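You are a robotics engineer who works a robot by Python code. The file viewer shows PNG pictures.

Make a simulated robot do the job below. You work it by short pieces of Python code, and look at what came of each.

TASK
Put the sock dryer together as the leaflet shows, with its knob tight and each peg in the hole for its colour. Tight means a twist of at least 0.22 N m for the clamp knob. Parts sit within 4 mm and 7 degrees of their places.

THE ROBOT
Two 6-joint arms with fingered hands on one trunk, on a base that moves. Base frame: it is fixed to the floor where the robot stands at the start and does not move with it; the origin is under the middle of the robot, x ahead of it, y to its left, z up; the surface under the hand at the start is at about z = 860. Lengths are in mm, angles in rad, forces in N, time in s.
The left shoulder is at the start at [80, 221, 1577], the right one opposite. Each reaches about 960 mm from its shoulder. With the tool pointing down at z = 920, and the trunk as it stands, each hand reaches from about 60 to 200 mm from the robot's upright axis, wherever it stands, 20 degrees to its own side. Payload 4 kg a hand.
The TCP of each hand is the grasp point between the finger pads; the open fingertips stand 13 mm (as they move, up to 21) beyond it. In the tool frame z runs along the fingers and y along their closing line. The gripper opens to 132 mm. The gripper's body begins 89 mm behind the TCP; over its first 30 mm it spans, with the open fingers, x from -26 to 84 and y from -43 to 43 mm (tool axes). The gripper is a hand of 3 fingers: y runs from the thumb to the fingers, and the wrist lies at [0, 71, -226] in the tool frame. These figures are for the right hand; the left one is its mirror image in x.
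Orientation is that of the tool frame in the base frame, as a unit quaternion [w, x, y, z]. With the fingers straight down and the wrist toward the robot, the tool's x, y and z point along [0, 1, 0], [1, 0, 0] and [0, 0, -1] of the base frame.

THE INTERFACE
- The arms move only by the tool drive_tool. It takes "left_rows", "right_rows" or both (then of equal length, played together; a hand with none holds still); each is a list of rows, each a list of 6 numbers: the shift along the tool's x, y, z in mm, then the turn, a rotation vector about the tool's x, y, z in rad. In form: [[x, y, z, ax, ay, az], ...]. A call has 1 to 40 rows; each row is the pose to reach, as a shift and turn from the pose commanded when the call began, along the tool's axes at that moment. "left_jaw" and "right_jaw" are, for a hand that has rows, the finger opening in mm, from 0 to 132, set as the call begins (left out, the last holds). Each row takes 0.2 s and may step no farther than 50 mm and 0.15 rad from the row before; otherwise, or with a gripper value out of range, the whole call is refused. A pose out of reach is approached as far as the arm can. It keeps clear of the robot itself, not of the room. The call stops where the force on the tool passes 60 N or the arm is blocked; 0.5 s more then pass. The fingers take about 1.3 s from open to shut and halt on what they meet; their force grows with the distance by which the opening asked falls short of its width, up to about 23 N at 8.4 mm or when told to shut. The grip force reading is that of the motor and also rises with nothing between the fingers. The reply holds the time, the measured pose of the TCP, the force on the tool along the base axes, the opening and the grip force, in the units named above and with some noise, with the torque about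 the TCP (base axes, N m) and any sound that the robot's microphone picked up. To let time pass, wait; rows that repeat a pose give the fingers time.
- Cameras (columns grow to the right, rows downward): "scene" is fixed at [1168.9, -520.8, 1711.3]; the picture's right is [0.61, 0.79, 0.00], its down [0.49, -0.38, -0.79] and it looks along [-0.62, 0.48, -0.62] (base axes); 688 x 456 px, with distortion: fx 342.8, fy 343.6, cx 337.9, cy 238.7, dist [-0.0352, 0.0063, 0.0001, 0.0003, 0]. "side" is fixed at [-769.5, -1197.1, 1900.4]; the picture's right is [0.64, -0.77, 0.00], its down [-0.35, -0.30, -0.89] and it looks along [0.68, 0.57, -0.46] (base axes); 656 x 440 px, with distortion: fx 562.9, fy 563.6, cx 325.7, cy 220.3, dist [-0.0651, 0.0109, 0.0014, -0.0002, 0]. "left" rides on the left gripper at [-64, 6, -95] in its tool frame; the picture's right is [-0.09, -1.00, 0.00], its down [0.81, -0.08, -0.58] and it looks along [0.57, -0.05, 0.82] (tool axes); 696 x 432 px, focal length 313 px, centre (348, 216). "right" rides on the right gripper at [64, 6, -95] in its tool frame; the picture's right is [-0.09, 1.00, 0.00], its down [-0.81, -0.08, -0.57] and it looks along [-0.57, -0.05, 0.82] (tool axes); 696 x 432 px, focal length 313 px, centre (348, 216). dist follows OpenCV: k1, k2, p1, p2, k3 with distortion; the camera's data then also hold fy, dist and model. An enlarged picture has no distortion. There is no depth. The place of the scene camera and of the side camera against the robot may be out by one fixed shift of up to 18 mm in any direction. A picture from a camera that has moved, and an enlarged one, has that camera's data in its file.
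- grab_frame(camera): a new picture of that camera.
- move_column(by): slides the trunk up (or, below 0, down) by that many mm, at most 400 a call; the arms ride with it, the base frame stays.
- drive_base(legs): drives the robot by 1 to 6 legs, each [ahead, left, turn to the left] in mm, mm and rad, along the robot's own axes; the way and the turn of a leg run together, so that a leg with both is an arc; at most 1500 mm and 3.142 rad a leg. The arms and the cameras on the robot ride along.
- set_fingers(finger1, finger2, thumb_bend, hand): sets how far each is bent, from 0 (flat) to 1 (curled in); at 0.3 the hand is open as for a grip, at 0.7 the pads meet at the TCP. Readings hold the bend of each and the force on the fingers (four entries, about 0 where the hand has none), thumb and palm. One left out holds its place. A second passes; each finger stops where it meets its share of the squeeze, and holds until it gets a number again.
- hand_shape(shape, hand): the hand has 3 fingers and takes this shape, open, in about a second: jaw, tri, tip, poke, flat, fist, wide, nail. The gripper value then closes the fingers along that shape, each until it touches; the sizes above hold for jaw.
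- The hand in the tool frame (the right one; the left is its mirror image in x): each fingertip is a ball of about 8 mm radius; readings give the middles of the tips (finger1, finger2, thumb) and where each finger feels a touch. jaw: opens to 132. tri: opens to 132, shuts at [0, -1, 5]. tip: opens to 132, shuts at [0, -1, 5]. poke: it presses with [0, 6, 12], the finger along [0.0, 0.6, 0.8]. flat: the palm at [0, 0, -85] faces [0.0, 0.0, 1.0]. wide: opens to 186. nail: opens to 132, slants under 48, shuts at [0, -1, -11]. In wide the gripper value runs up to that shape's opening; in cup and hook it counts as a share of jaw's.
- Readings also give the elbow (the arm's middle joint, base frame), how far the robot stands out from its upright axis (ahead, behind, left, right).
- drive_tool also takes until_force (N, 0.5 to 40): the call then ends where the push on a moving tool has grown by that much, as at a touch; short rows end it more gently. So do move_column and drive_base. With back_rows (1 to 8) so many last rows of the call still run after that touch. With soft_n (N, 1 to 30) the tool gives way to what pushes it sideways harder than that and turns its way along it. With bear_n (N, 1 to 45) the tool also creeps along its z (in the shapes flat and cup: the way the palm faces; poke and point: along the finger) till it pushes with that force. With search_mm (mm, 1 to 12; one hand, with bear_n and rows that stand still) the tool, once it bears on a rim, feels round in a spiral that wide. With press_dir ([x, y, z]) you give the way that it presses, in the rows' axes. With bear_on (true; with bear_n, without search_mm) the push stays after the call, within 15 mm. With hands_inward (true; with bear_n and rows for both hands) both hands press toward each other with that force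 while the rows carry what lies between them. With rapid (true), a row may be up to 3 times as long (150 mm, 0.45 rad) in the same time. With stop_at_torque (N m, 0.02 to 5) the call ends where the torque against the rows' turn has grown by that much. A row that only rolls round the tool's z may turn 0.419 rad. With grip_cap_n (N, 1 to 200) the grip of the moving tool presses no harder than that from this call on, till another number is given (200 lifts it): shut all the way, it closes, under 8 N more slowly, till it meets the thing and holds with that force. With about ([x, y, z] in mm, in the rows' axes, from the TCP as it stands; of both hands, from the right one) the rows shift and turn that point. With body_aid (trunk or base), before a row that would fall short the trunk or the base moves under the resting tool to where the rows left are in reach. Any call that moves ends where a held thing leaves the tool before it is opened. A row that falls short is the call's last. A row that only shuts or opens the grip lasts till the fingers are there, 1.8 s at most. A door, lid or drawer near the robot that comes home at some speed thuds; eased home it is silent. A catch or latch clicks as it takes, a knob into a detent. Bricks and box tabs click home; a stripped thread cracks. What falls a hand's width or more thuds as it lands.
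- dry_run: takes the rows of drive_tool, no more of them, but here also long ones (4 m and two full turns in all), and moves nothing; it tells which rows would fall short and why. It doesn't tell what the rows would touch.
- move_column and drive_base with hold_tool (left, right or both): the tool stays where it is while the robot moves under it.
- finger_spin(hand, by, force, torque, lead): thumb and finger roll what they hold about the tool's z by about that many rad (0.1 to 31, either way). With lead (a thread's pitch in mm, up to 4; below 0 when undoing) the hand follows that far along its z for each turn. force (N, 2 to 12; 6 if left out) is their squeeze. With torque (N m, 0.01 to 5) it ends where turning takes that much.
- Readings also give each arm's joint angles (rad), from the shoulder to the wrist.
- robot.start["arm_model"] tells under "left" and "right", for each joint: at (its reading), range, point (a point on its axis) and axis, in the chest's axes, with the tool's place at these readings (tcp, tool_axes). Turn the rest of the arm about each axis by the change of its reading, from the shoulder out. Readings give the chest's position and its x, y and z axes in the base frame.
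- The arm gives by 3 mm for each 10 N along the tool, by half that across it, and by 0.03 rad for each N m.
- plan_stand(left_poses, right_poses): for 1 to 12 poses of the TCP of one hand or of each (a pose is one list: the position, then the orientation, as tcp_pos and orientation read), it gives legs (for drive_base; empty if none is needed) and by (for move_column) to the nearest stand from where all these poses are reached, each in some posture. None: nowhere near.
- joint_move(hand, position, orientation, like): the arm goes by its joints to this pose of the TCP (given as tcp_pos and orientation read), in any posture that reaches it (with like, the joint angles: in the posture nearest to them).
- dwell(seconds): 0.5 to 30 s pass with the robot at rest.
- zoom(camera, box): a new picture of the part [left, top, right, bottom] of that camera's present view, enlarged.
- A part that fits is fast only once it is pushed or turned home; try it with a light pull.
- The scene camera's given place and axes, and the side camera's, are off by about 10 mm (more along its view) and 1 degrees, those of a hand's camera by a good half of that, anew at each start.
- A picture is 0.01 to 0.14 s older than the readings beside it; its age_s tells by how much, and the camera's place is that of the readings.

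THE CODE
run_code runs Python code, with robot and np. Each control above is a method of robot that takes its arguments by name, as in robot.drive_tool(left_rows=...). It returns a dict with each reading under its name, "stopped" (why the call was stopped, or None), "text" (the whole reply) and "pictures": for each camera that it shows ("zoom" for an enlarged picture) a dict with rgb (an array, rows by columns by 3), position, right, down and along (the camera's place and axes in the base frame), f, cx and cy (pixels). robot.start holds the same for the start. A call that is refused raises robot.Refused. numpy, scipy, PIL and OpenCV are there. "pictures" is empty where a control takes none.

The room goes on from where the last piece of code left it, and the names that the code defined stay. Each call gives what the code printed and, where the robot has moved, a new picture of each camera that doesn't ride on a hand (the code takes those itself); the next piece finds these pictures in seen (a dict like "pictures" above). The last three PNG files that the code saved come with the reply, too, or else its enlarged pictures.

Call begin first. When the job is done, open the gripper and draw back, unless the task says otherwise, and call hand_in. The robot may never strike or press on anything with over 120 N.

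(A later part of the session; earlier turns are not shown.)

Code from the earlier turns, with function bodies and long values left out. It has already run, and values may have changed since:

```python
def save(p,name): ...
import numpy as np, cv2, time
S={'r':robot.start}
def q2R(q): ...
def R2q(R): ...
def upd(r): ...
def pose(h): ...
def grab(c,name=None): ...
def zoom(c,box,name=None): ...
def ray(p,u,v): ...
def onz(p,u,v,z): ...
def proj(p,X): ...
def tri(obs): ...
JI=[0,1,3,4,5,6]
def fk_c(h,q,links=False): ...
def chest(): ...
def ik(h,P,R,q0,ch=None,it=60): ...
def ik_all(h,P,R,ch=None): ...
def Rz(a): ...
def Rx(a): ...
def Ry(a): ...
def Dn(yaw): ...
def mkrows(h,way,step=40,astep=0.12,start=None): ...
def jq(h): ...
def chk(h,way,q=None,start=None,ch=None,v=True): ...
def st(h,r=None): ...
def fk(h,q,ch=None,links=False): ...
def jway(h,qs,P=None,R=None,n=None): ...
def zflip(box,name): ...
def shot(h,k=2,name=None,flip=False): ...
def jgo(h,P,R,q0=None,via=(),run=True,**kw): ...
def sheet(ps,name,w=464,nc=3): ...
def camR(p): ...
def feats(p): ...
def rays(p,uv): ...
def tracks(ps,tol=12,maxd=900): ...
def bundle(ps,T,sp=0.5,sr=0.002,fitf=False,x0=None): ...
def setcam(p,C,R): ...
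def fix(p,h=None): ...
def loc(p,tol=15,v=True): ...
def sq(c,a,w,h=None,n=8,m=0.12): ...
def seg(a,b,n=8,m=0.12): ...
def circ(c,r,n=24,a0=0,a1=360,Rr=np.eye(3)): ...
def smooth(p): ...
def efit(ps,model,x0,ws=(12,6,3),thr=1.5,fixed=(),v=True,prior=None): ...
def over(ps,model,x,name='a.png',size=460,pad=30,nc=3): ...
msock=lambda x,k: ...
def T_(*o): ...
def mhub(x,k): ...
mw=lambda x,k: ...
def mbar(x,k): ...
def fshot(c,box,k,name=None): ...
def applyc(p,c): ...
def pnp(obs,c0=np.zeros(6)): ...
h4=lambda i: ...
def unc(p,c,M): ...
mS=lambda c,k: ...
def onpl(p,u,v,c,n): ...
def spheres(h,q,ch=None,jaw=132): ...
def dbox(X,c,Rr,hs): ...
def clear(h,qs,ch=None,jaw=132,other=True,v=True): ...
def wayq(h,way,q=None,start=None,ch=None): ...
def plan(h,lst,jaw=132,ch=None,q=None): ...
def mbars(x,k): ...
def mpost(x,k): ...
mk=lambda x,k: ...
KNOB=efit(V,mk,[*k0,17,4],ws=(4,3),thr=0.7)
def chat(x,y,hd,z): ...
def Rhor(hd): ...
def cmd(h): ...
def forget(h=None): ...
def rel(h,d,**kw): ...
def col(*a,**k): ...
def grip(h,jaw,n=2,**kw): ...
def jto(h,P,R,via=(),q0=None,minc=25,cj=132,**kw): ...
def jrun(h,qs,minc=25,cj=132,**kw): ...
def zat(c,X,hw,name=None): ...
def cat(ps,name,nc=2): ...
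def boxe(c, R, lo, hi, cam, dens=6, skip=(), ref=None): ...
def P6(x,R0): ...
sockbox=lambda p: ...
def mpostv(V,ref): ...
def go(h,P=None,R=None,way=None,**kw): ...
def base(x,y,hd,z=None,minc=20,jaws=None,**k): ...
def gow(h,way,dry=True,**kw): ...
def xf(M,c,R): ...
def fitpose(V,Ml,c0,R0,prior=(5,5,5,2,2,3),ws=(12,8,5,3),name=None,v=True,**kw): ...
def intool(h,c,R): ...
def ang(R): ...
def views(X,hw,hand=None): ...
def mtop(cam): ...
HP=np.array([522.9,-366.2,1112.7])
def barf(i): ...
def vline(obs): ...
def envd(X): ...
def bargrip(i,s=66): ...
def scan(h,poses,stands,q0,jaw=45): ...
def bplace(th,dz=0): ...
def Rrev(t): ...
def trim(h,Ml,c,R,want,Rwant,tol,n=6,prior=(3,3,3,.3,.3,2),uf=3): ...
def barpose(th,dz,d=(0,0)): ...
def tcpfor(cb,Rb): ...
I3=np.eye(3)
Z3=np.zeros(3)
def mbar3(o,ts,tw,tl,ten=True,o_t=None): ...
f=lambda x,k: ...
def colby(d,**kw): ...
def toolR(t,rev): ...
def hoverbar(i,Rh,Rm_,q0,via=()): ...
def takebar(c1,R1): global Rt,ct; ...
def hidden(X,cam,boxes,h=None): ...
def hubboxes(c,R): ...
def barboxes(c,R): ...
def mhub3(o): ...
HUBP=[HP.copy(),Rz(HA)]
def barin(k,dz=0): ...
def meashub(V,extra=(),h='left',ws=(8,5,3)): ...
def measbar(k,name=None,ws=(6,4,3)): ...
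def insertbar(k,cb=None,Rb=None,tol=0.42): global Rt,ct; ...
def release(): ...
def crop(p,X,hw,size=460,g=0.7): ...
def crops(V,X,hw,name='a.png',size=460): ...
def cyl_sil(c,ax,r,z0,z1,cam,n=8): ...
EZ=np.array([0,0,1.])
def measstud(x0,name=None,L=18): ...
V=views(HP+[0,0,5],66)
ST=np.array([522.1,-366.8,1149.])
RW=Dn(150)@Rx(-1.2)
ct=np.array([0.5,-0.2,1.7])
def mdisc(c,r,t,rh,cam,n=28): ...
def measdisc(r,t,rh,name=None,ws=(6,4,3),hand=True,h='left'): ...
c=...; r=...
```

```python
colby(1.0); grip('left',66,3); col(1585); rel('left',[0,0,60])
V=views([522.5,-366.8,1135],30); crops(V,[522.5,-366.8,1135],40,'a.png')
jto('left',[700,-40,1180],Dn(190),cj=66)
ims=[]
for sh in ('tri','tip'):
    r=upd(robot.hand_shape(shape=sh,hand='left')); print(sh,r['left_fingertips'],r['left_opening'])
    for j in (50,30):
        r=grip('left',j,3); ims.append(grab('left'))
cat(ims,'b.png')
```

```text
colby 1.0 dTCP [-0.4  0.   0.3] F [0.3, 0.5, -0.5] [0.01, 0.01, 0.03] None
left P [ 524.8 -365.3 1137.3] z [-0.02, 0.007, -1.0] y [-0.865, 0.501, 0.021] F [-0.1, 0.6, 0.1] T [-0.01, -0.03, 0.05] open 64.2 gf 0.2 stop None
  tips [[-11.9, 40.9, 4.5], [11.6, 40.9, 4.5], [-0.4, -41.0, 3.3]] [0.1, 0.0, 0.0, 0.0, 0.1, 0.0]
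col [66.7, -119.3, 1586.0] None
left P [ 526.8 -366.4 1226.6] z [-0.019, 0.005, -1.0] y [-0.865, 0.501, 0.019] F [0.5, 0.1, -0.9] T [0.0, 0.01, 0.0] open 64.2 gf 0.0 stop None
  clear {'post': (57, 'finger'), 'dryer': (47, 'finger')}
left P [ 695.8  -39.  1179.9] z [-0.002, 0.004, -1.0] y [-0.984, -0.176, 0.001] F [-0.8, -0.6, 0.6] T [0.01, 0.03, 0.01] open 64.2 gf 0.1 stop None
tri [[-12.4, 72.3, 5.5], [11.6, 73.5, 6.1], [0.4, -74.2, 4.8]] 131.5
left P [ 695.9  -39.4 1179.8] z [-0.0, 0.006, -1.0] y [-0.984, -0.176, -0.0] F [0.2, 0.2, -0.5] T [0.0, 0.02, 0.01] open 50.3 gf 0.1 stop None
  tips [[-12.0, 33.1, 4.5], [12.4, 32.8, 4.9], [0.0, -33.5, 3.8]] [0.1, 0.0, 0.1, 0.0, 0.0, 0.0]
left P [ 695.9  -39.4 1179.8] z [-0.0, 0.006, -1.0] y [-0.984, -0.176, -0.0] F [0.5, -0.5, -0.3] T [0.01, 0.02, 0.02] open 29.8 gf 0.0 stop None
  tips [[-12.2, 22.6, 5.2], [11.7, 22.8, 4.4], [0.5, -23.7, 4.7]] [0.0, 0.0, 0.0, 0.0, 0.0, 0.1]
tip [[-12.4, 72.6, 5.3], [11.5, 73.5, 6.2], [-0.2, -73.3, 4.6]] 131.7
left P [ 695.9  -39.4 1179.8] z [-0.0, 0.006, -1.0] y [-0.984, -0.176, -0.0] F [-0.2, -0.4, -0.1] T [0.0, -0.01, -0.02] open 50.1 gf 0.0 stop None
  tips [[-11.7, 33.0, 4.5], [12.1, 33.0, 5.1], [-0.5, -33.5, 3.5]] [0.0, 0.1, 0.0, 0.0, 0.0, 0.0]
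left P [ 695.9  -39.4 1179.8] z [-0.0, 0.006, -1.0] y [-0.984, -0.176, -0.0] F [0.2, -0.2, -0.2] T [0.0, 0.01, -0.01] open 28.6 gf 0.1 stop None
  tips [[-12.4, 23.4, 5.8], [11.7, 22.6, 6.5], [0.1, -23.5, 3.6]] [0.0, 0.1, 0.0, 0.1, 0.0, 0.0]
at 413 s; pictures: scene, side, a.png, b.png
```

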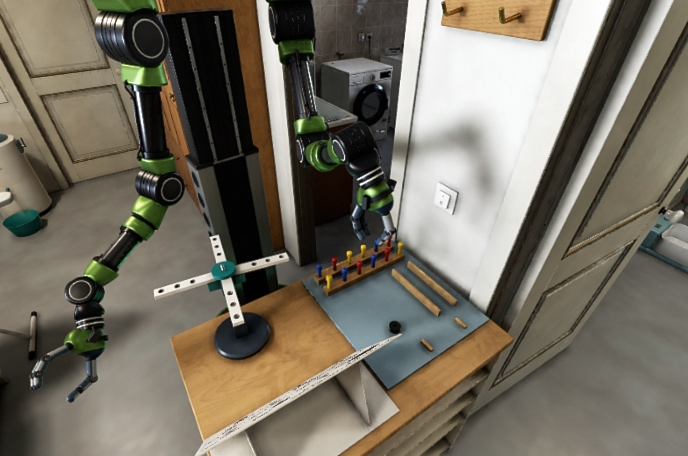

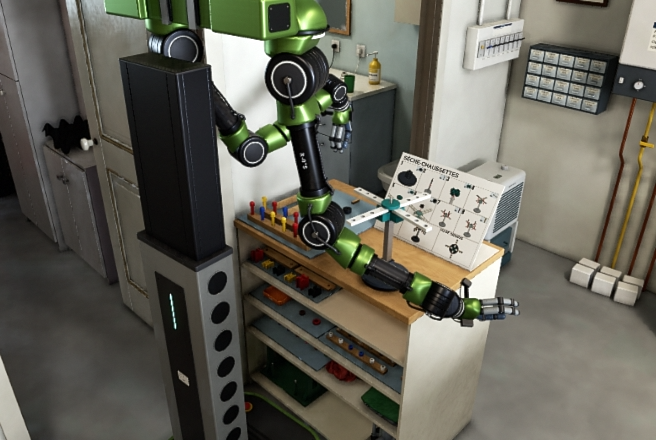

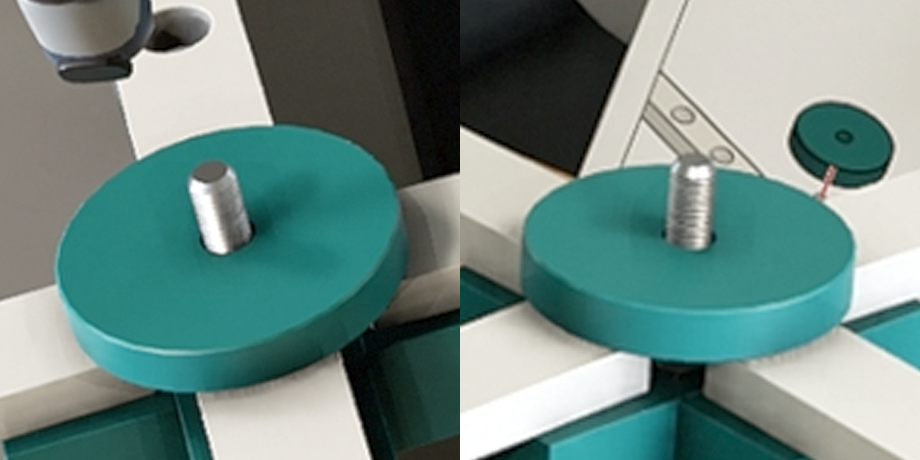

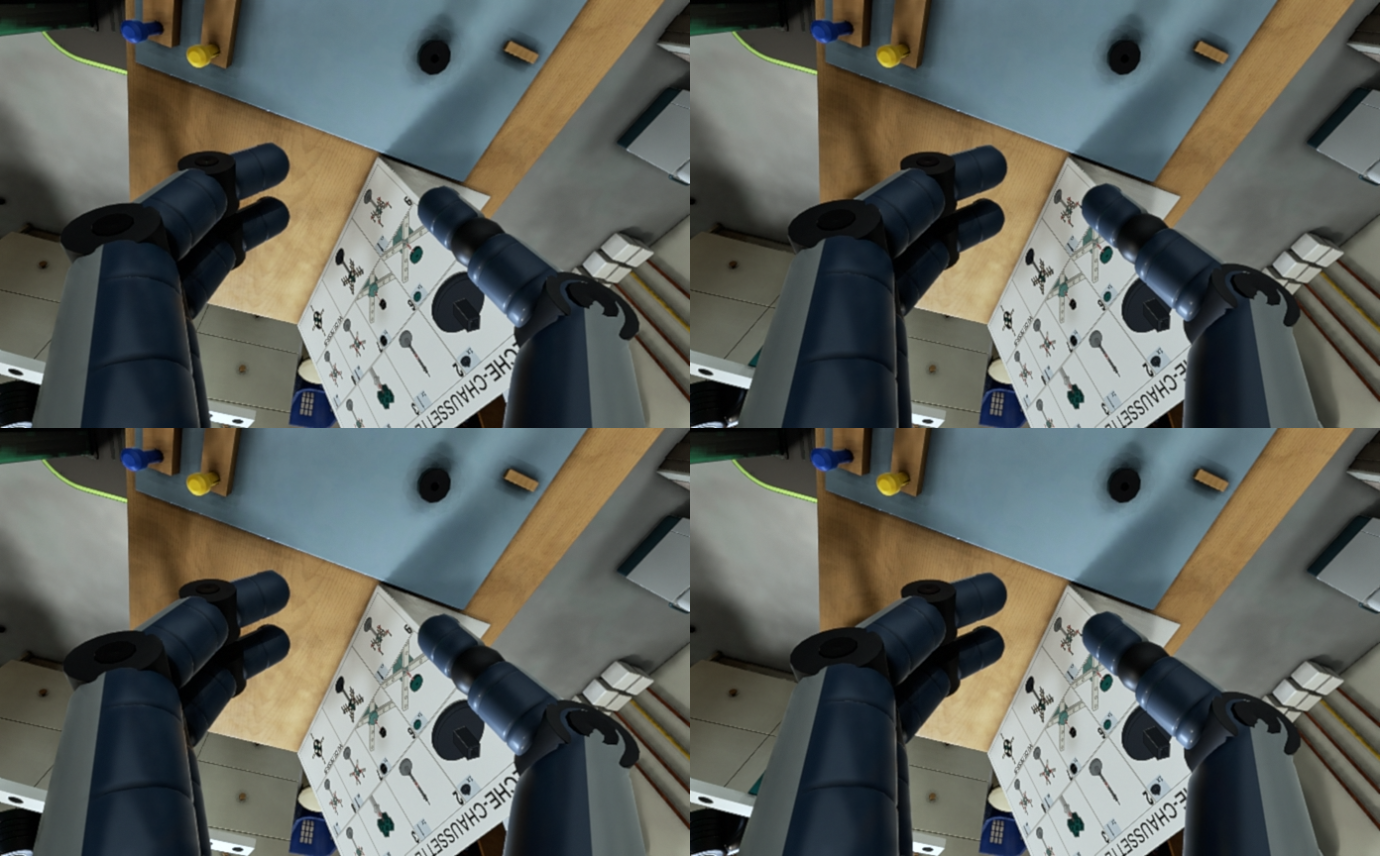

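```python
col(1460)
RK=Dn(190)@Rx(-1.0)
grip('left',52,2)
jto('left',KNOB[:3]+[0,0,55],RK,cj=52,hold=1)
MK=mk(np.r_[0,0,0,17.0,4.2],0)
p0=fix(shot('left',2)); ck,_=fitpose([p0],MK,KNOB[:3],I3,prior=(3,3,.7,.1,.1,.1),ws=(8,5,3),name='a.png')
go('left',ck+[0,0,8]-RK[:,1]*1.3,RK,step=12,until_force=3)
p0,c1,R1=trim('left',MK,ck,I3,np.array([0,0,8])-RK[:,1]*1.3,RK,[0.8,0.8,3],prior=(3,3,.7,.1,.1,.1))
P,Rm=pose('left'); over([p0],lambda x,k: xf(MK,c1,R1),None,'b.png',pad=120); print(P,c1)
```

```text
col [67.9, -118.4, 1459.0] None
left P [ 694.8  -37.6 1053.7] z [-0.0, 0.006, -1.0] y [-0.984, -0.176, -0.0] F [-0.1, 0.1, 0.1] T [0.01, 0.0, 0.02] open 51.5 gf 0.0 stop None
  tips [[-12.6, 33.3, 4.8], [11.7, 33.6, 5.9], [0.0, -36.0, 4.2]] [0.1, 0.0, 0.0, 0.0, 0.0, 0.1]
  clear {'table': (66, 'finger')}
left P [783.8  -5.7 944.2] z [-0.015, -0.008, -1.0] y [-0.985, -0.17, 0.016] F [0.1, -0.9, -0.7] T [-0.05, -0.02, -0.01] open 51.6 gf 0.1 stop None
fit [783.27  -2.13 893.32  -0.    -0.     0.  ] n 40 med 0.33 inl 0.80
left P [783.2  -2.5 899.8] z [-0.016, -0.01, -1.0] y [-0.984, -0.177, 0.018] F [0.7, -0.4, -0.5] T [0.0, -0.02, 0.0] open 51.6 gf 0.1 stop None
  tcp in part [-1.27 -1.51  6.37] dang 0.5
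  tcp in part [0.44 0.55 9.05] dang 0.4
  tcp in part [2.33 2.36 7.06] dang 0.5
  tcp in part [3.46 0.99 9.91] dang 0.5
  tcp in part [ 0.92 -1.51  8.72] dang 0.2
  tcp in part [-0.96 -1.57  7.72] dang 0.4
  tcp in part [2.48 0.38 8.11] dang 0.3
[787.4  -0.4 901.4] [784.92  -0.78 893.29]
at 423 s; pictures: scene, side, a.png, b.png
```

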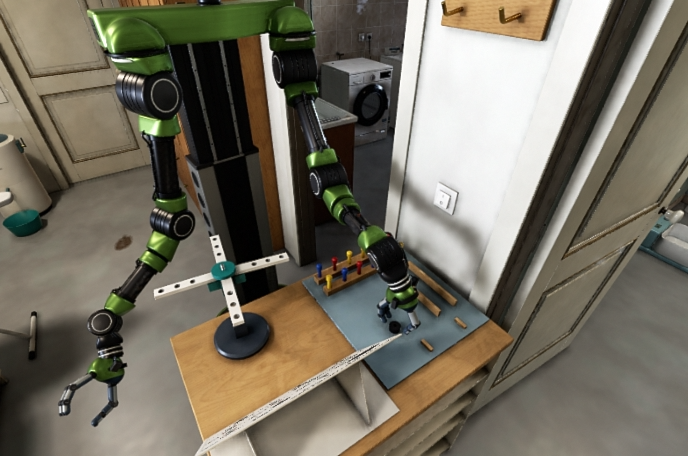

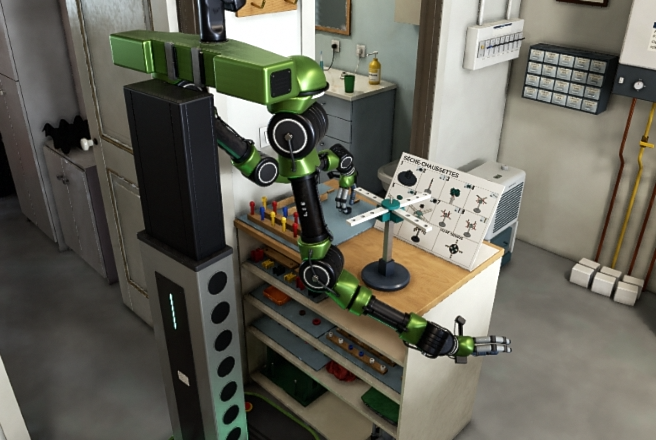

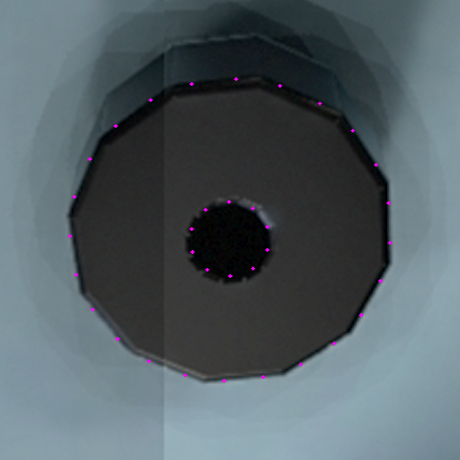

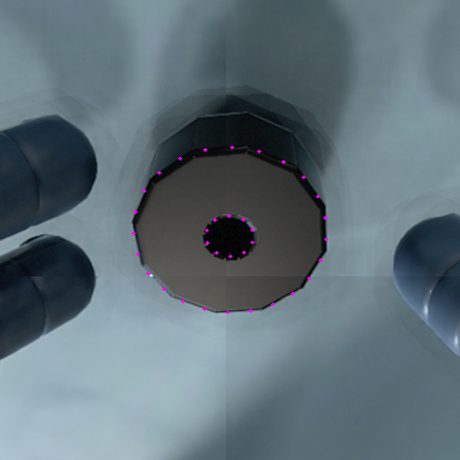

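```python
colby(-13,until_force=2)
r=grip('left',0,4,grip_cap_n=14); print(r.get('left_touch'))
colby(40)
p1=fix(shot('left',2)); P,Rm=pose('left')
MK=mk(np.r_[0,0,0,17.3,4.3],0)
c1,R1=fitpose([p1],MK,P+Rm@[0,1.3,-3],I3,prior=(3,3,3,1,1,.1),name='b.png',pad=100); ct,Rt=intool('left',c1,R1); print(ct)
col(1585)
jto('left',[660,-70,1200],Dn(175)@Rx(-1.0),cj=34)
base(-35,-100,0)
P,Rm=pose('left'); V=views(P,30); crops(V,P,35,'a.png')
```

```text
colby -13 dTCP [  0.2   0.3 -13.5] F [-0.7, -0.6, -0.4] [-0.02, 0.01, -0.01] None
left P [787.7  -0.2 887.8] z [-0.019, -0.007, -1.0] y [-0.984, -0.177, 0.02] F [0.6, 0.2, 0.1] T [-0.01, -0.03, -0.02] open 29.1 gf 10.2 stop None
  tips [[-11.6, 20.1, 4.5], [12.2, 21.5, 4.8], [-0.2, -22.8, 4.3]] [3.6, 5.0, 0.0, 0.0, 8.8, 0.0]
[[-6.7, 16.0, 4.8], [10.0, 17.6, 5.2], [2.0, -17.6, 3.7]]
colby 40 dTCP [ 0.2 -0.7 40.2] F [0.6, -0.2, -0.5] [0.01, 0.03, 0.0] None
fit [788.94  -4.04 928.41   1.28  -0.08  -0.  ] n 40 med 0.81 inl 0.80
[ 3.27 -0.46 -0.4 ]
col [67.7, -117.5, 1581.4] None
  clear {}
left P [ 660.   -71.6 1202.5] z [-0.009, 0.01, -1.0] y [-0.995, 0.095, 0.01] F [-1.0, 0.1, -0.2] T [-0.01, 0.0, 0.02] open 26.9 gf 9.2 stop None
base [-33.2, -101.9, 0.011] [-26.0, -102.8, 1580.7] None
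at 434 s; pictures: scene, side, b.png, a.png
```

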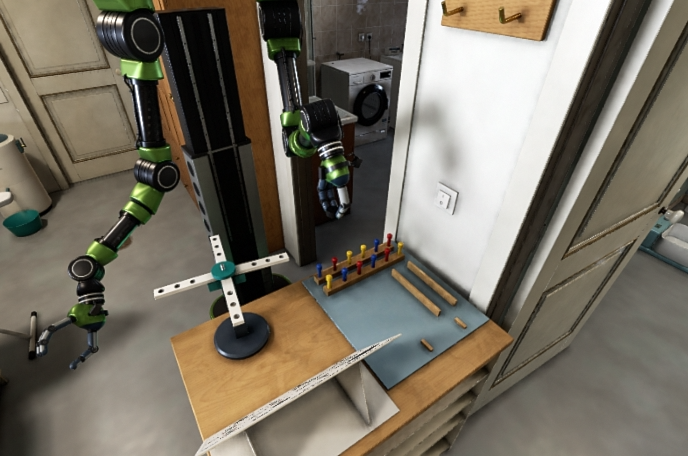

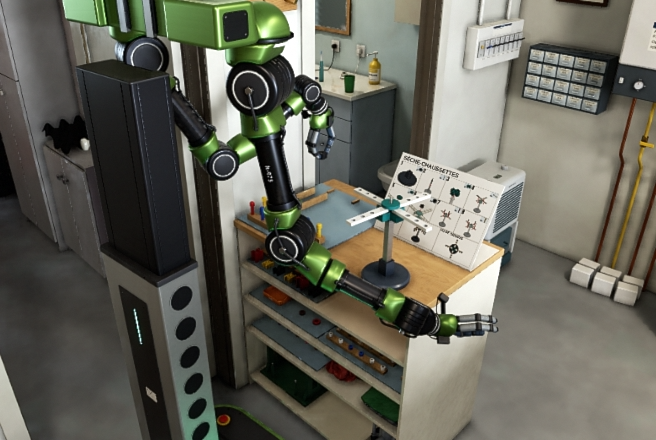

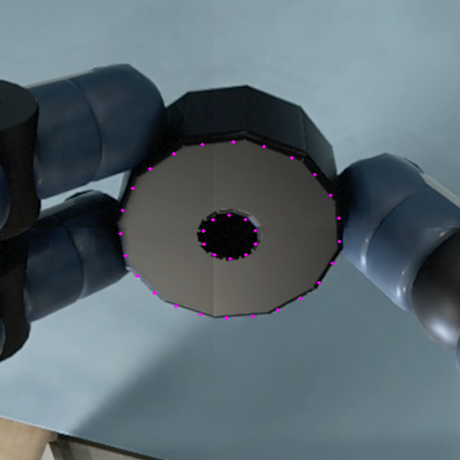

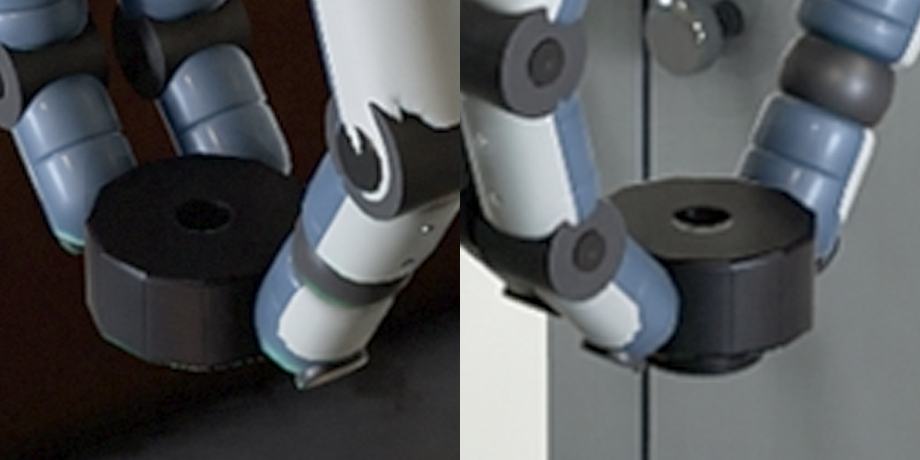

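```python
r=upd(robot.dwell(seconds=0.5)); st('left'); print(r['left_fingertips'],r['left_touch'],r['left_finger forces'],r['left_bend'])
p1=fix(shot('left',2)); P,Rm=pose('left')
c1,R1=fitpose([p1],MK,P+Rm@ct,I3,prior=(3,3,3,3,3,.1),name='b.png',pad=100); print(intool('left',c1,R1)[0])
c,R=measdisc(17.2,15.5,4.3,'a.png',ws=(10,6,4,3),hand=False); print(intool('left',c,R)[0])
```

```text
left P [ 561.3  -55.  1202. ] z [-0.014, 0.009, -1.0] y [-0.996, 0.092, 0.015] F [0.0, 0.4, 0.1] T [-0.04, -0.02, 0.01] open 27.1 gf 9.4 stop None
[[-12.4, 17.7, 5.0], [12.2, 21.5, 4.8], [-0.2, -22.8, 4.3]] [[-6.8, 11.7, 5.2], [9.8, 17.2, 4.5], [2.3, -17.3, 4.2]] [2.4, 7.1, 0.0, 0.0, 8.5, 0.1] [0.65, 0.62, 0.61]
fit [ 561.54  -61.32 1202.06    0.76    0.45    0.  ] n 40 med 0.47 inl 0.75
[ 6.27 -0.82 -0.12]
  fixed [ 558.16  -59.99 1205.05] ang [ 0.48 -0.08] read [ 561.46  -58.3  1202.37]
[ 5.23  2.71 -3.05]
at 434 s; pictures: scene, side, b.png, a.png
```

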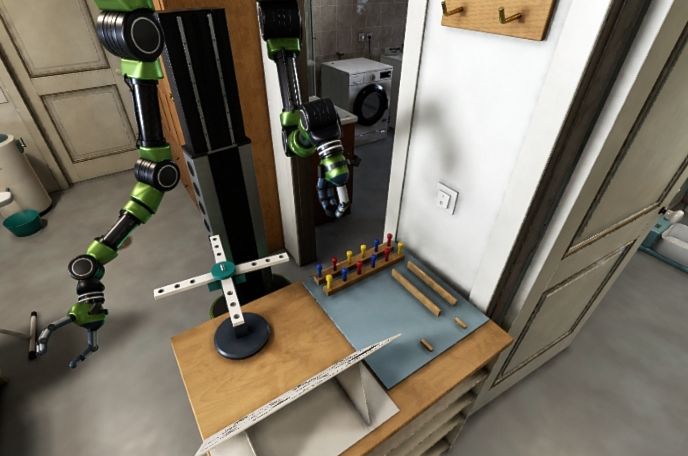

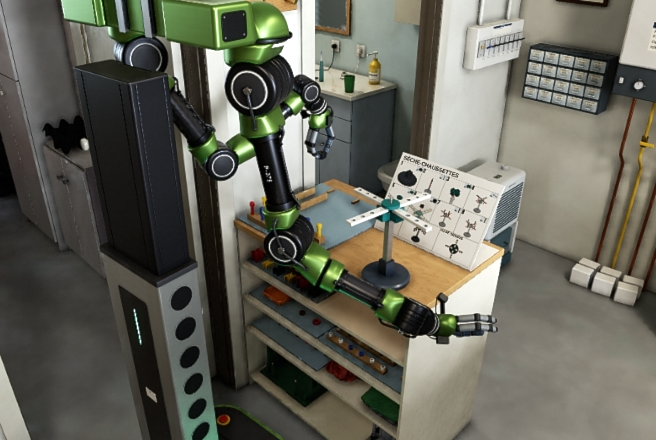

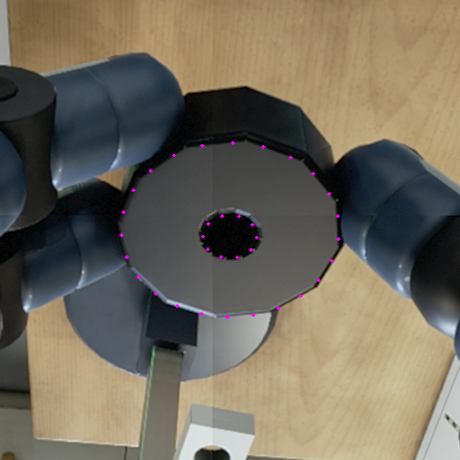

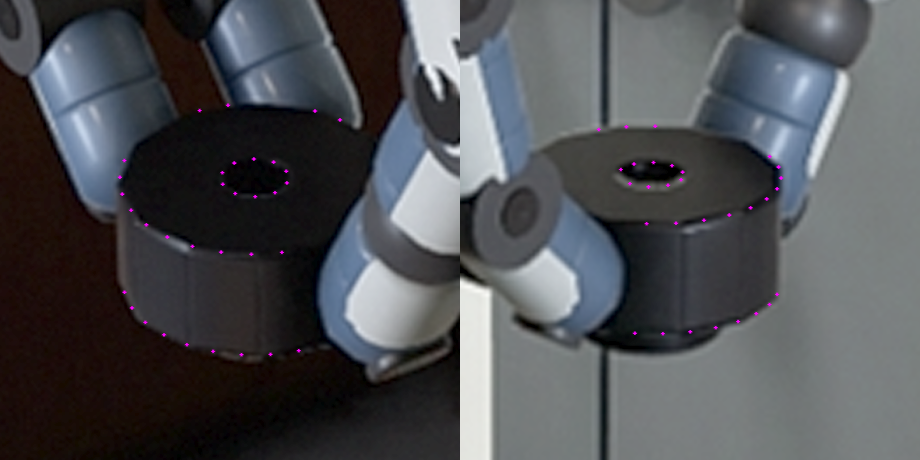

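```python
RK=Dn(190)@Rx(-1.0)
r=jto('left',[660,-20,1030],RK,cj=34); print(r['left_fingertips'],r['left_finger forces'])
col(1470)
r=go('left',[660,-20,900],RK,step=15,until_force=3); print(r['left_fingertips'],r['left_finger forces'])
r=colby(-18,until_force=2)
grip('left',52,3)
colby(18)
p0=fix(shot('left',2)); P,Rm=pose('left'); ck,_=fitpose([p0],MK,[P[0]+1,P[1]-6,891],I3,prior=(5,5,.5,.1,.1,.1),ws=(20,12,8,5,3),name='a.png',pad=100)
```

```text
clear {}
left P [ 664.4  -19.1 1029.2] z [-0.016, -0.007, -1.0] y [-0.985, -0.17, 0.017] F [-0.2, -0.2, 1.0] T [0.0, -0.03, -0.02] open 27.5 gf 9.9 stop None
[[-12.1, 16.9, 4.4], [12.2, 21.5, 4.8], [-0.2, -22.8, 4.3]] [2.2, 8.3, 0.0, 0.1, 9.6, 0.1]
col [-29.7, -101.4, 1470.8] None
left P [659.3 -19.4 899.7] z [-0.021, -0.0, -1.0] y [-0.985, -0.17, 0.021] F [-0.1, 0.5, -0.5] T [-0.02, -0.03, 0.02] open 27.1 gf 9.2 stop None
[[-11.9, 17.3, 5.5], [12.2, 21.5, 4.8], [-0.2, -22.8, 4.3]] [1.9, 7.4, 0.0, 0.2, 8.4, 0.1]
colby -18 dTCP [  0.    0.7 -11.6] F [0.0, -0.5, -0.3] [0.0, -0.01, 0.0] the force on the tool changed by as much as was asked; the commanded pose is now the measured one
left P [659.3 -19.  888.2] z [-0.021, -0.0, -1.0] y [-0.985, -0.17, 0.021] F [-0.8, -0.3, -0.1] T [0.02, 0.04, 0.02] open 51.9 gf 0.1 stop None
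  tips [[-12.8, 32.3, 5.4], [11.7, 33.7, 5.1], [0.0, -35.1, 4.0]] [0.0, 0.0, 0.0, 0.0, 0.0, 0.0]
colby 18 dTCP [-0.3 -0.5 17.1] F [0.7, 0.2, 0.1] [-0.03, 0.01, 0.03] None
fit [659.67 -24.01 891.44  -0.01  -0.01  -0.  ] n 40 med 0.40 inl 0.82
at 444 s; pictures: scene, side, a.png
```

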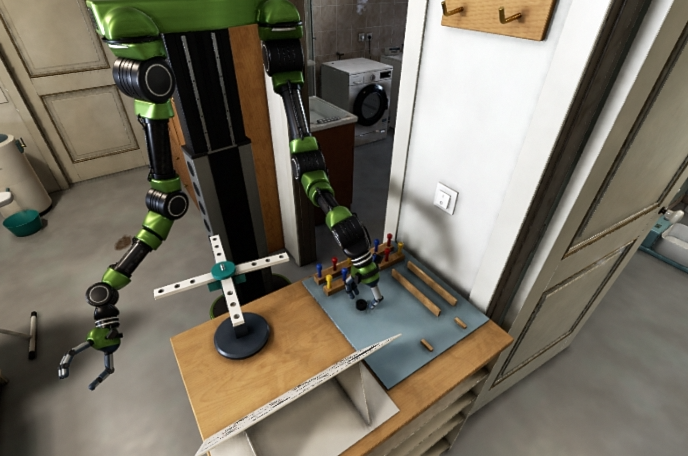

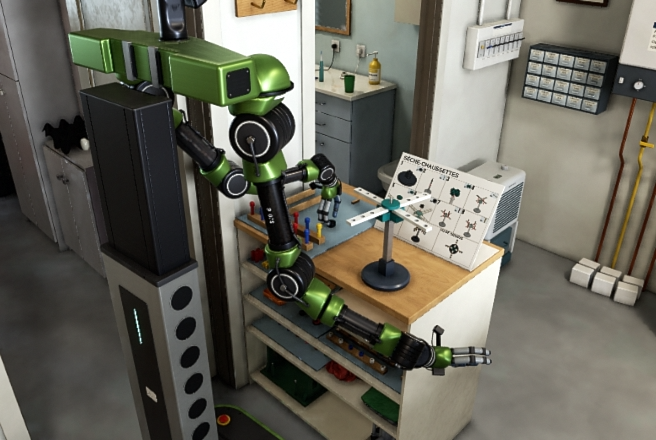

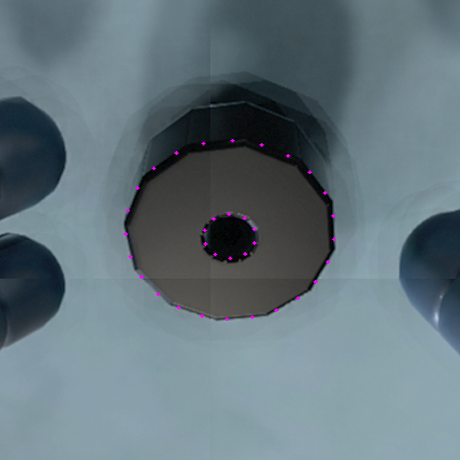

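```python
go('left',ck+[0,0,10]-RK[:,1]*1.3,RK,step=5,until_force=3)
p0,c1,R1=trim('left',MK,ck,I3,np.array([0,0,10])-RK[:,1]*1.3,RK,[1.2,0.6,3],prior=(3,3,.3,.1,.1,.1),n=8)
colby(888-pose('left')[0][2],until_force=2)
r=grip('left',25,4,grip_cap_n=200); print(r.get('left_touch'))
colby(8)
for i in range(3):
    r=upd(robot.dwell(seconds=2)); print(r['left_opening'],r['left_fingertips'],r['left_finger forces'])
p1=fix(shot('left',2)); P,Rm=pose('left')
c1,R1=fitpose([p1],MK,P+Rm@[0,1.3,-3],I3,prior=(3,3,.3,1,1,.1),name='b.png',pad=100); ct,Rt=intool('left',c1,R1); print(ct)
```

```text
left P [662.7 -23.3 901.3] z [-0.023, 0.001, -1.0] y [-0.985, -0.171, 0.022] F [-0.2, 0.1, 0.7] T [0.02, 0.0, 0.01] open 51.9 gf 0.1 stop None
  tcp in part [2.83 1.41 9.72] dang 0.4
  tcp in part [ 2.07 -2.91 10.23] dang 0.2
  tcp in part [ 1.22  0.5  11.49] dang 0.3
colby -14.899999999999977 dTCP [  0.    0.1 -15.4] F [-0.1, 0.1, 0.1] [-0.02, -0.01, 0.0] None
left P [660.9 -23.  887.3] z [-0.015, -0.003, -1.0] y [-0.984, -0.179, 0.016] F [-0.7, -0.2, -0.2] T [-0.01, 0.03, 0.01] open 31.6 gf 12.4 stop None
  tips [[-12.8, 21.2, 4.6], [11.8, 23.1, 5.7], [0.4, -22.6, 3.3]] [4.3, 6.1, 0.0, 0.0, 10.0, 0.1]
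[[-6.8, 17.1, 4.1], [10.2, 18.2, 5.3], [2.0, -15.6, 2.8]]
colby 8 dTCP [ 0.9 -0.2  7.1] F [-0.4, 0.0, 0.1] [0.0, 0.02, -0.02] None
31.6 [[-12.8, 21.2, 4.6], [11.8, 23.1, 5.7], [0.4, -22.6, 3.3]] [4.3, 6.0, 0.1, 0.0, 9.8, 0.1]
31.5 [[-12.3, 21.6, 3.8], [11.8, 23.1, 5.7], [0.1, -22.5, 2.5]] [3.5, 5.9, 0.1, 0.0, 9.0, 0.0]
31.5 [[-12.3, 21.6, 3.8], [11.8, 23.1, 5.7], [0.1, -22.5, 2.5]] [3.5, 5.9, 0.1, 0.0, 9.0, 0.0]
fit [659.71 -26.44 897.47   1.95   0.34   0.  ] n 40 med 0.80 inl 0.68
[ 2.78  2.88 -2.73]
at 456 s; pictures: scene, side, b.png
```

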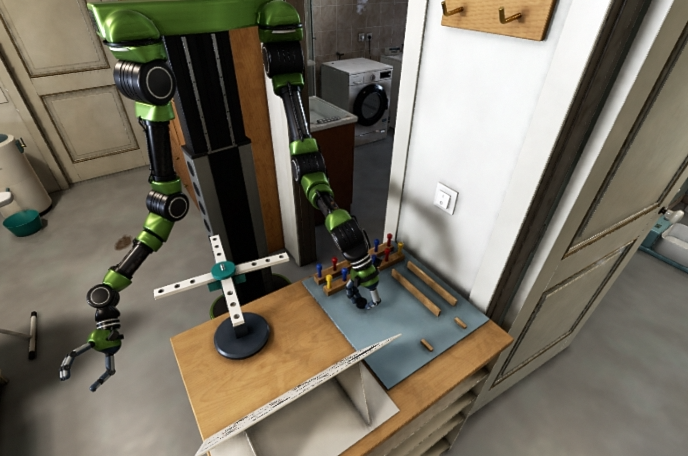

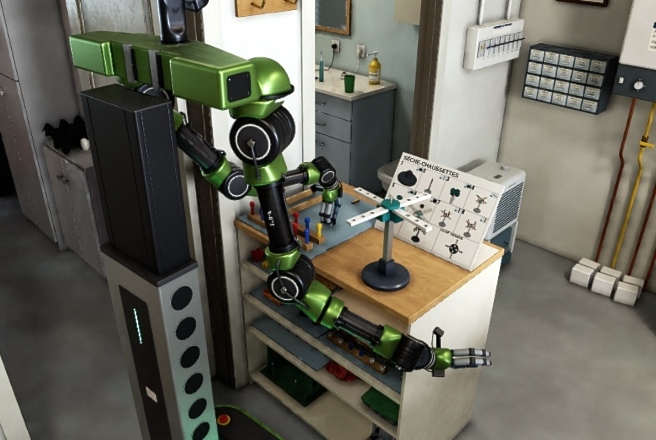

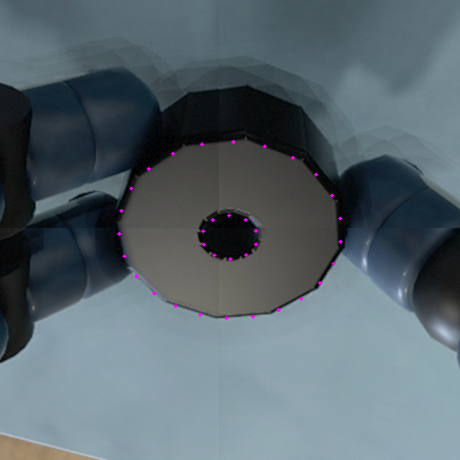

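```python
col(1585)
jto('left',[620,-100,1220],Dn(172)@Rx(-1.0),cj=34)
V=views([522.5,-366.8,1135],35); c0=np.array([522.5,-366.8,1133.6])
Ml=[mdisc(c0,28.4,10,4.35,p['position']) for p in V]
cW,RW_=fitpose(V,Ml,c0,I3,prior=(3,3,3,1,1,.1),ws=(8,5,3))
STUD=measstud([cW[0],cW[1],1149,4,2.7],'b.png',L=10)
ST=np.array([(cW[0]+STUD[0])/2+0.2,(cW[1]+STUD[1])/2,1149.]); print(ST)
RK=Dn(172)@Rx(-1.0)
jto('left',ST+[0,0,62],RK,cj=34)
go('left',ST+[0,0,28]-RK@ct,RK,step=10,until_force=2)
c,R=measdisc(17.2,15.5,4.3,'a.png',ws=(10,6,4,3))
q=jq('left')
for yaw in list(range(170,120,-10))+list(range(170,280,10)):
    q,e_,mg=ik('left',ST+[0,0,10],Dn(yaw),jq('left') if yaw==170 else q); print(yaw,q[JI],round(e_,3),round(mg,2))
```

```text
col [-30.4, -101.9, 1585.3] None
  clear {}
left P [ 622.2  -99.3 1218.7] z [-0.023, 0.002, -1.0] y [-0.989, 0.147, 0.023] F [0.0, -0.3, -0.4] T [0.04, -0.02, -0.02] open 30.9 gf 11.9 stop None
fit [ 522.29 -367.02 1133.8    -0.4    -0.11    0.  ] n 110 med 0.37 inl 0.85
fit [ 520.95 -367.04 1147.89    3.83    2.85] n 65 med 0.34 inl 1.00
[ 521.82 -367.03 1149.  ]
  clear {'post': (47, 'finger'), 'dryer': (52, 'finger')}
left P [ 522.6 -368.1 1215. ] z [-0.013, -0.001, -1.0] y [-0.991, 0.137, 0.013] F [-0.1, 0.0, -0.4] T [-0.04, 0.01, 0.0] open 29.0 gf 8.4 stop None
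left P [ 523.9 -363.  1174.5] z [-0.013, -0.001, -1.0] y [-0.991, 0.137, 0.013] F [-1.0, -1.2, -0.8] T [-0.01, 0.01, 0.02] open 29.0 gf 8.3 stop None
  fixed [ 520.31 -365.24 1178.93] ang [-1.54  0.05] hand [ 520.89 -364.94 1178.93] read [ 520.71 -365.36 1177.27]
170 [-0.86  0.76  1.07 -0.44 -1.28 -2.45] 0.0 0.55
160 [-0.84  0.73  1.11 -0.33 -1.23 -2.64] 0.0 0.37
150 [-0.83  0.72  1.14 -0.2  -1.19 -2.83] 0.0 0.17
140 [-0.81  0.71  1.16 -0.07 -1.17 -3.  ] 0.03 0.0
130 [-0.79  0.72  1.15  0.06 -1.17 -3.  ] 0.242 0.0
170 [-0.86  0.76  1.07 -0.44 -1.28 -2.45] 0.0 0.55
180 [-0.87  0.79  1.01 -0.53 -1.34 -2.27] 0.0 0.67
190 [-0.89  0.83  0.94 -0.6  -1.41 -2.09] 0.0 0.6
200 [-0.89  0.87  0.85 -0.65 -1.48 -1.92] 0.0 0.52
210 [-0.9   0.93  0.74 -0.69 -1.55 -1.75] 0.0 0.45
220 [-0.9   1.    0.6  -0.7  -1.61 -1.57] 0.0 0.4
230 [-0.9   1.13  0.35 -0.68 -1.62 -1.36] 0.0 0.31
240 [-0.89  1.08  0.46 -0.65 -1.78 -1.26] 0.04 0.23
250 [-0.88  1.08  0.46 -0.6  -1.88 -1.12] 0.077 0.12
260 [-0.87  1.09  0.46 -0.53 -1.98 -0.97] 0.11 0.03
270 [-0.86  1.09  0.46 -0.46 -2.01 -0.81] 0.116 0.0
at 465 s; pictures: scene, side, b.png, a.png
```

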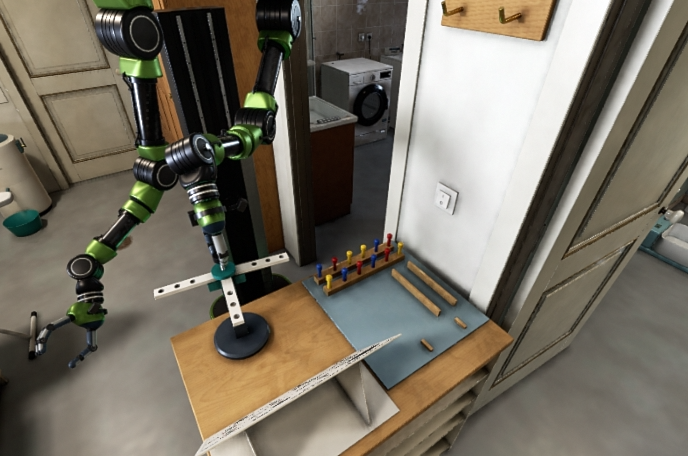

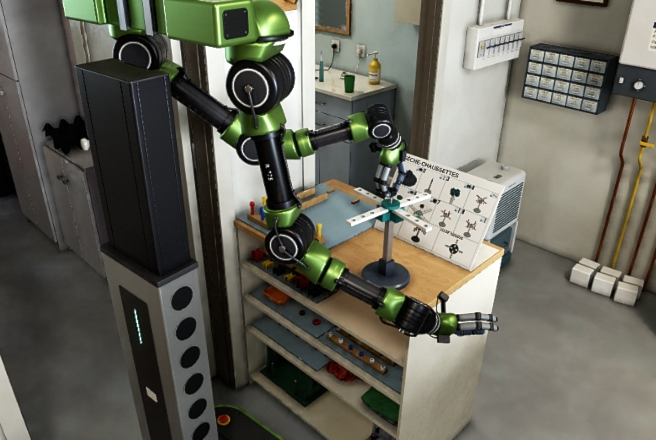

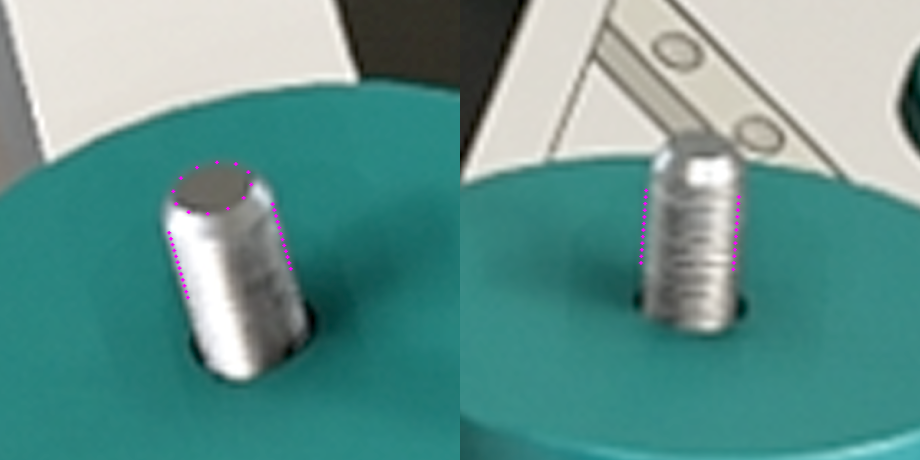

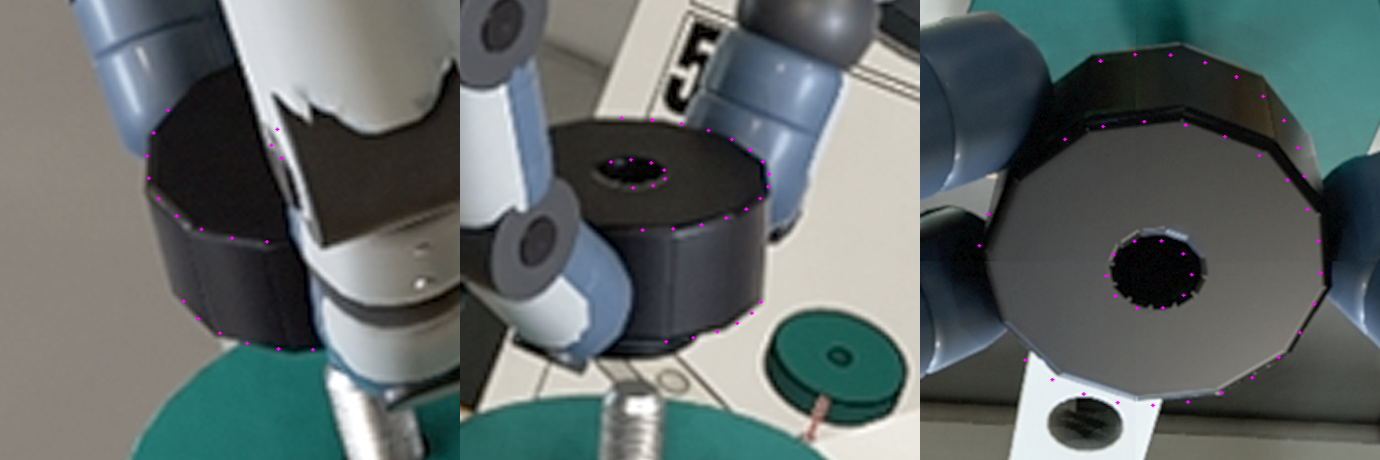

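```python
ST=np.array([521.7,-367.0,1148.6]); ct,_=intool('left',c,R); print(ct,S['r']['left_fingertips'])
for it in range(12):
    e=c-(ST+[0,0,27])
    if np.abs(e[:2]).max()<0.45: break
    rel('left',-0.75*e,until_force=2,v=False); c,R=measdisc(17.2,15.5,4.3,hand=False)
r=colby(-14,until_force=2)
c,R=measdisc(17.2,15.5,4.3,'a.png'); print(r['text'][-400:]); print(r['left_fingertips'],r['left_finger forces'])
```

```text
[ 2.72  3.31 -4.38] [[-12.7, 20.8, 5.0], [12.0, 23.0, 4.1], [-0.1, -22.6, 4.7]]
  fixed [ 522.17 -366.64 1174.97] ang [-0.22 -0.46] read [ 523.41 -367.94 1174.83]
  fixed [ 522.6  -367.34 1175.95] ang [-0.32 -1.05] read [ 522.01 -367.84 1176.13]
  fixed [ 521.77 -366.9  1175.99] ang [-0.51 -0.85] read [ 521.21 -366.84 1176.83]
colby -14 dTCP [ -0.3  -0.7 -14.1] F [0.0, 0.0, -0.6] [-0.02, 0.02, 0.0] None
  fixed [ 520.95 -367.5  1162.27] ang [-0.26 -0.07] hand [ 521.22 -367.52 1162.27] read [ 520.91 -367.54 1162.73]
8], [-12.3, 38.0, 5.3], [0.8, -38.6, 3.9]]
right_joint angles: [1.161, 0.059, 0.0, 1.122, 1.018, -0.796, -0.63]
right_elbow: [72.3, -376.6, 1203.6]
trunk travel left (down, up): [-825.0, 15.0]
robot x, y, heading: [-33.3, -101.8, 0.011]
stands out: [623.0, 290.0, 319.0, 720.0]
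chest position: [-31.5, -103.5, 1575.0]
chest axes: [[1.0, 0.0027, -0.002], [-0.0027, 1.0, 0.0021], [0.002, -0.0021, 1.0]]
[[-12.7, 20.8, 5.0], [11.8, 22.5, 4.7], [-0.1, -22.6, 4.7]] [2.3, 4.4, 0.0, 0.0, 6.1, 0.0]
at 468 s; pictures: scene, side, a.png
```

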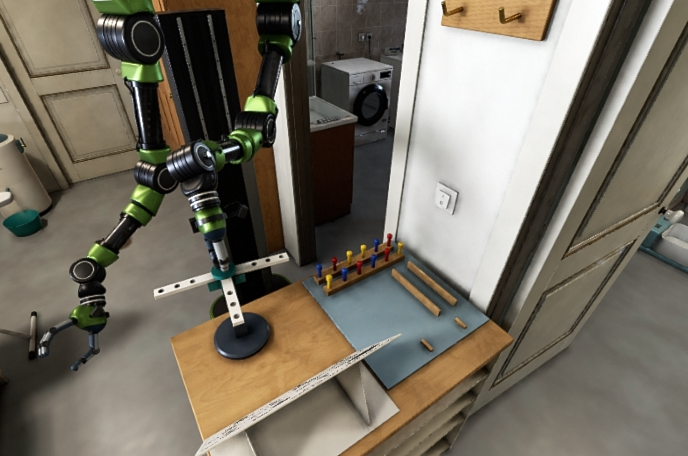

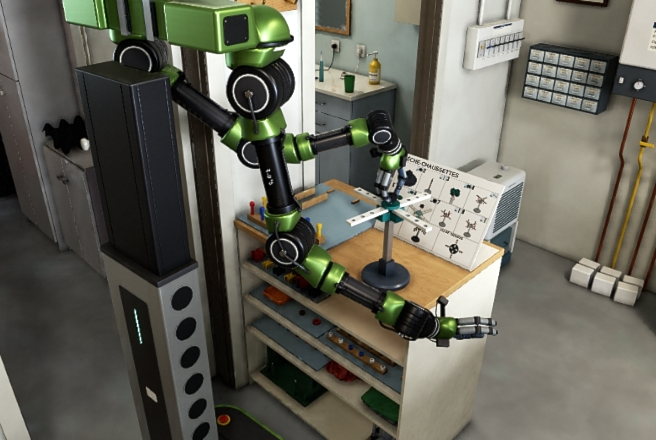

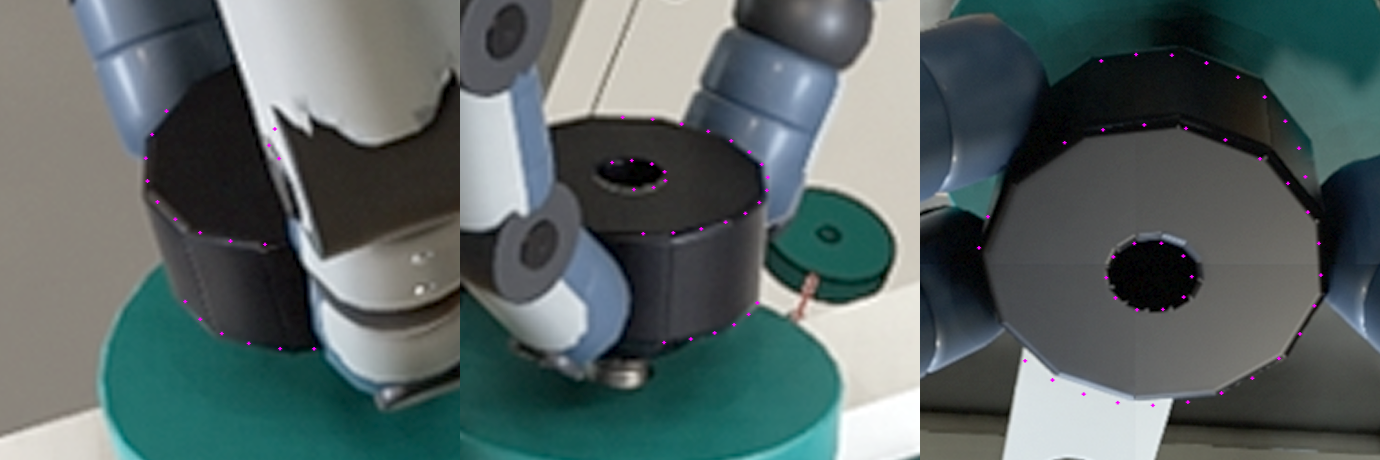

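```python
r=colby(-9,until_force=2)
c,R=measdisc(17.2,15.5,4.3,'a.png'); print(r['left_fingertips'],r['left_finger forces'],r['left_opening'],[l for l in r['text'].split('\n') if not l.startswith(('left','right','chest','robot','stands','trunk'))])
```

```text
colby -9 dTCP [-0.5 -0.4 -2.9] F [-0.5, 0.1, 1.9] [0.01, 0.01, -0.01] the force on the tool changed by as much as was asked; the commanded pose is now the measured one
  fixed [ 521.3  -367.39 1159.81] ang [-1.27 -0.17] hand [ 521.81 -366.89 1159.81] read [ 520.41 -367.94 1159.83]
[[-12.7, 20.8, 5.0], [11.8, 22.5, 4.7], [-0.1, -22.6, 4.7]] [2.6, 4.7, 0.0, 0.0, 6.7, 0.1] 29.4 ['clock: 469.6', 'stopped: the force on the tool changed by as much as was asked; the commanded pose is now the measured one']
at 470 s; pictures: scene, side, a.png
```

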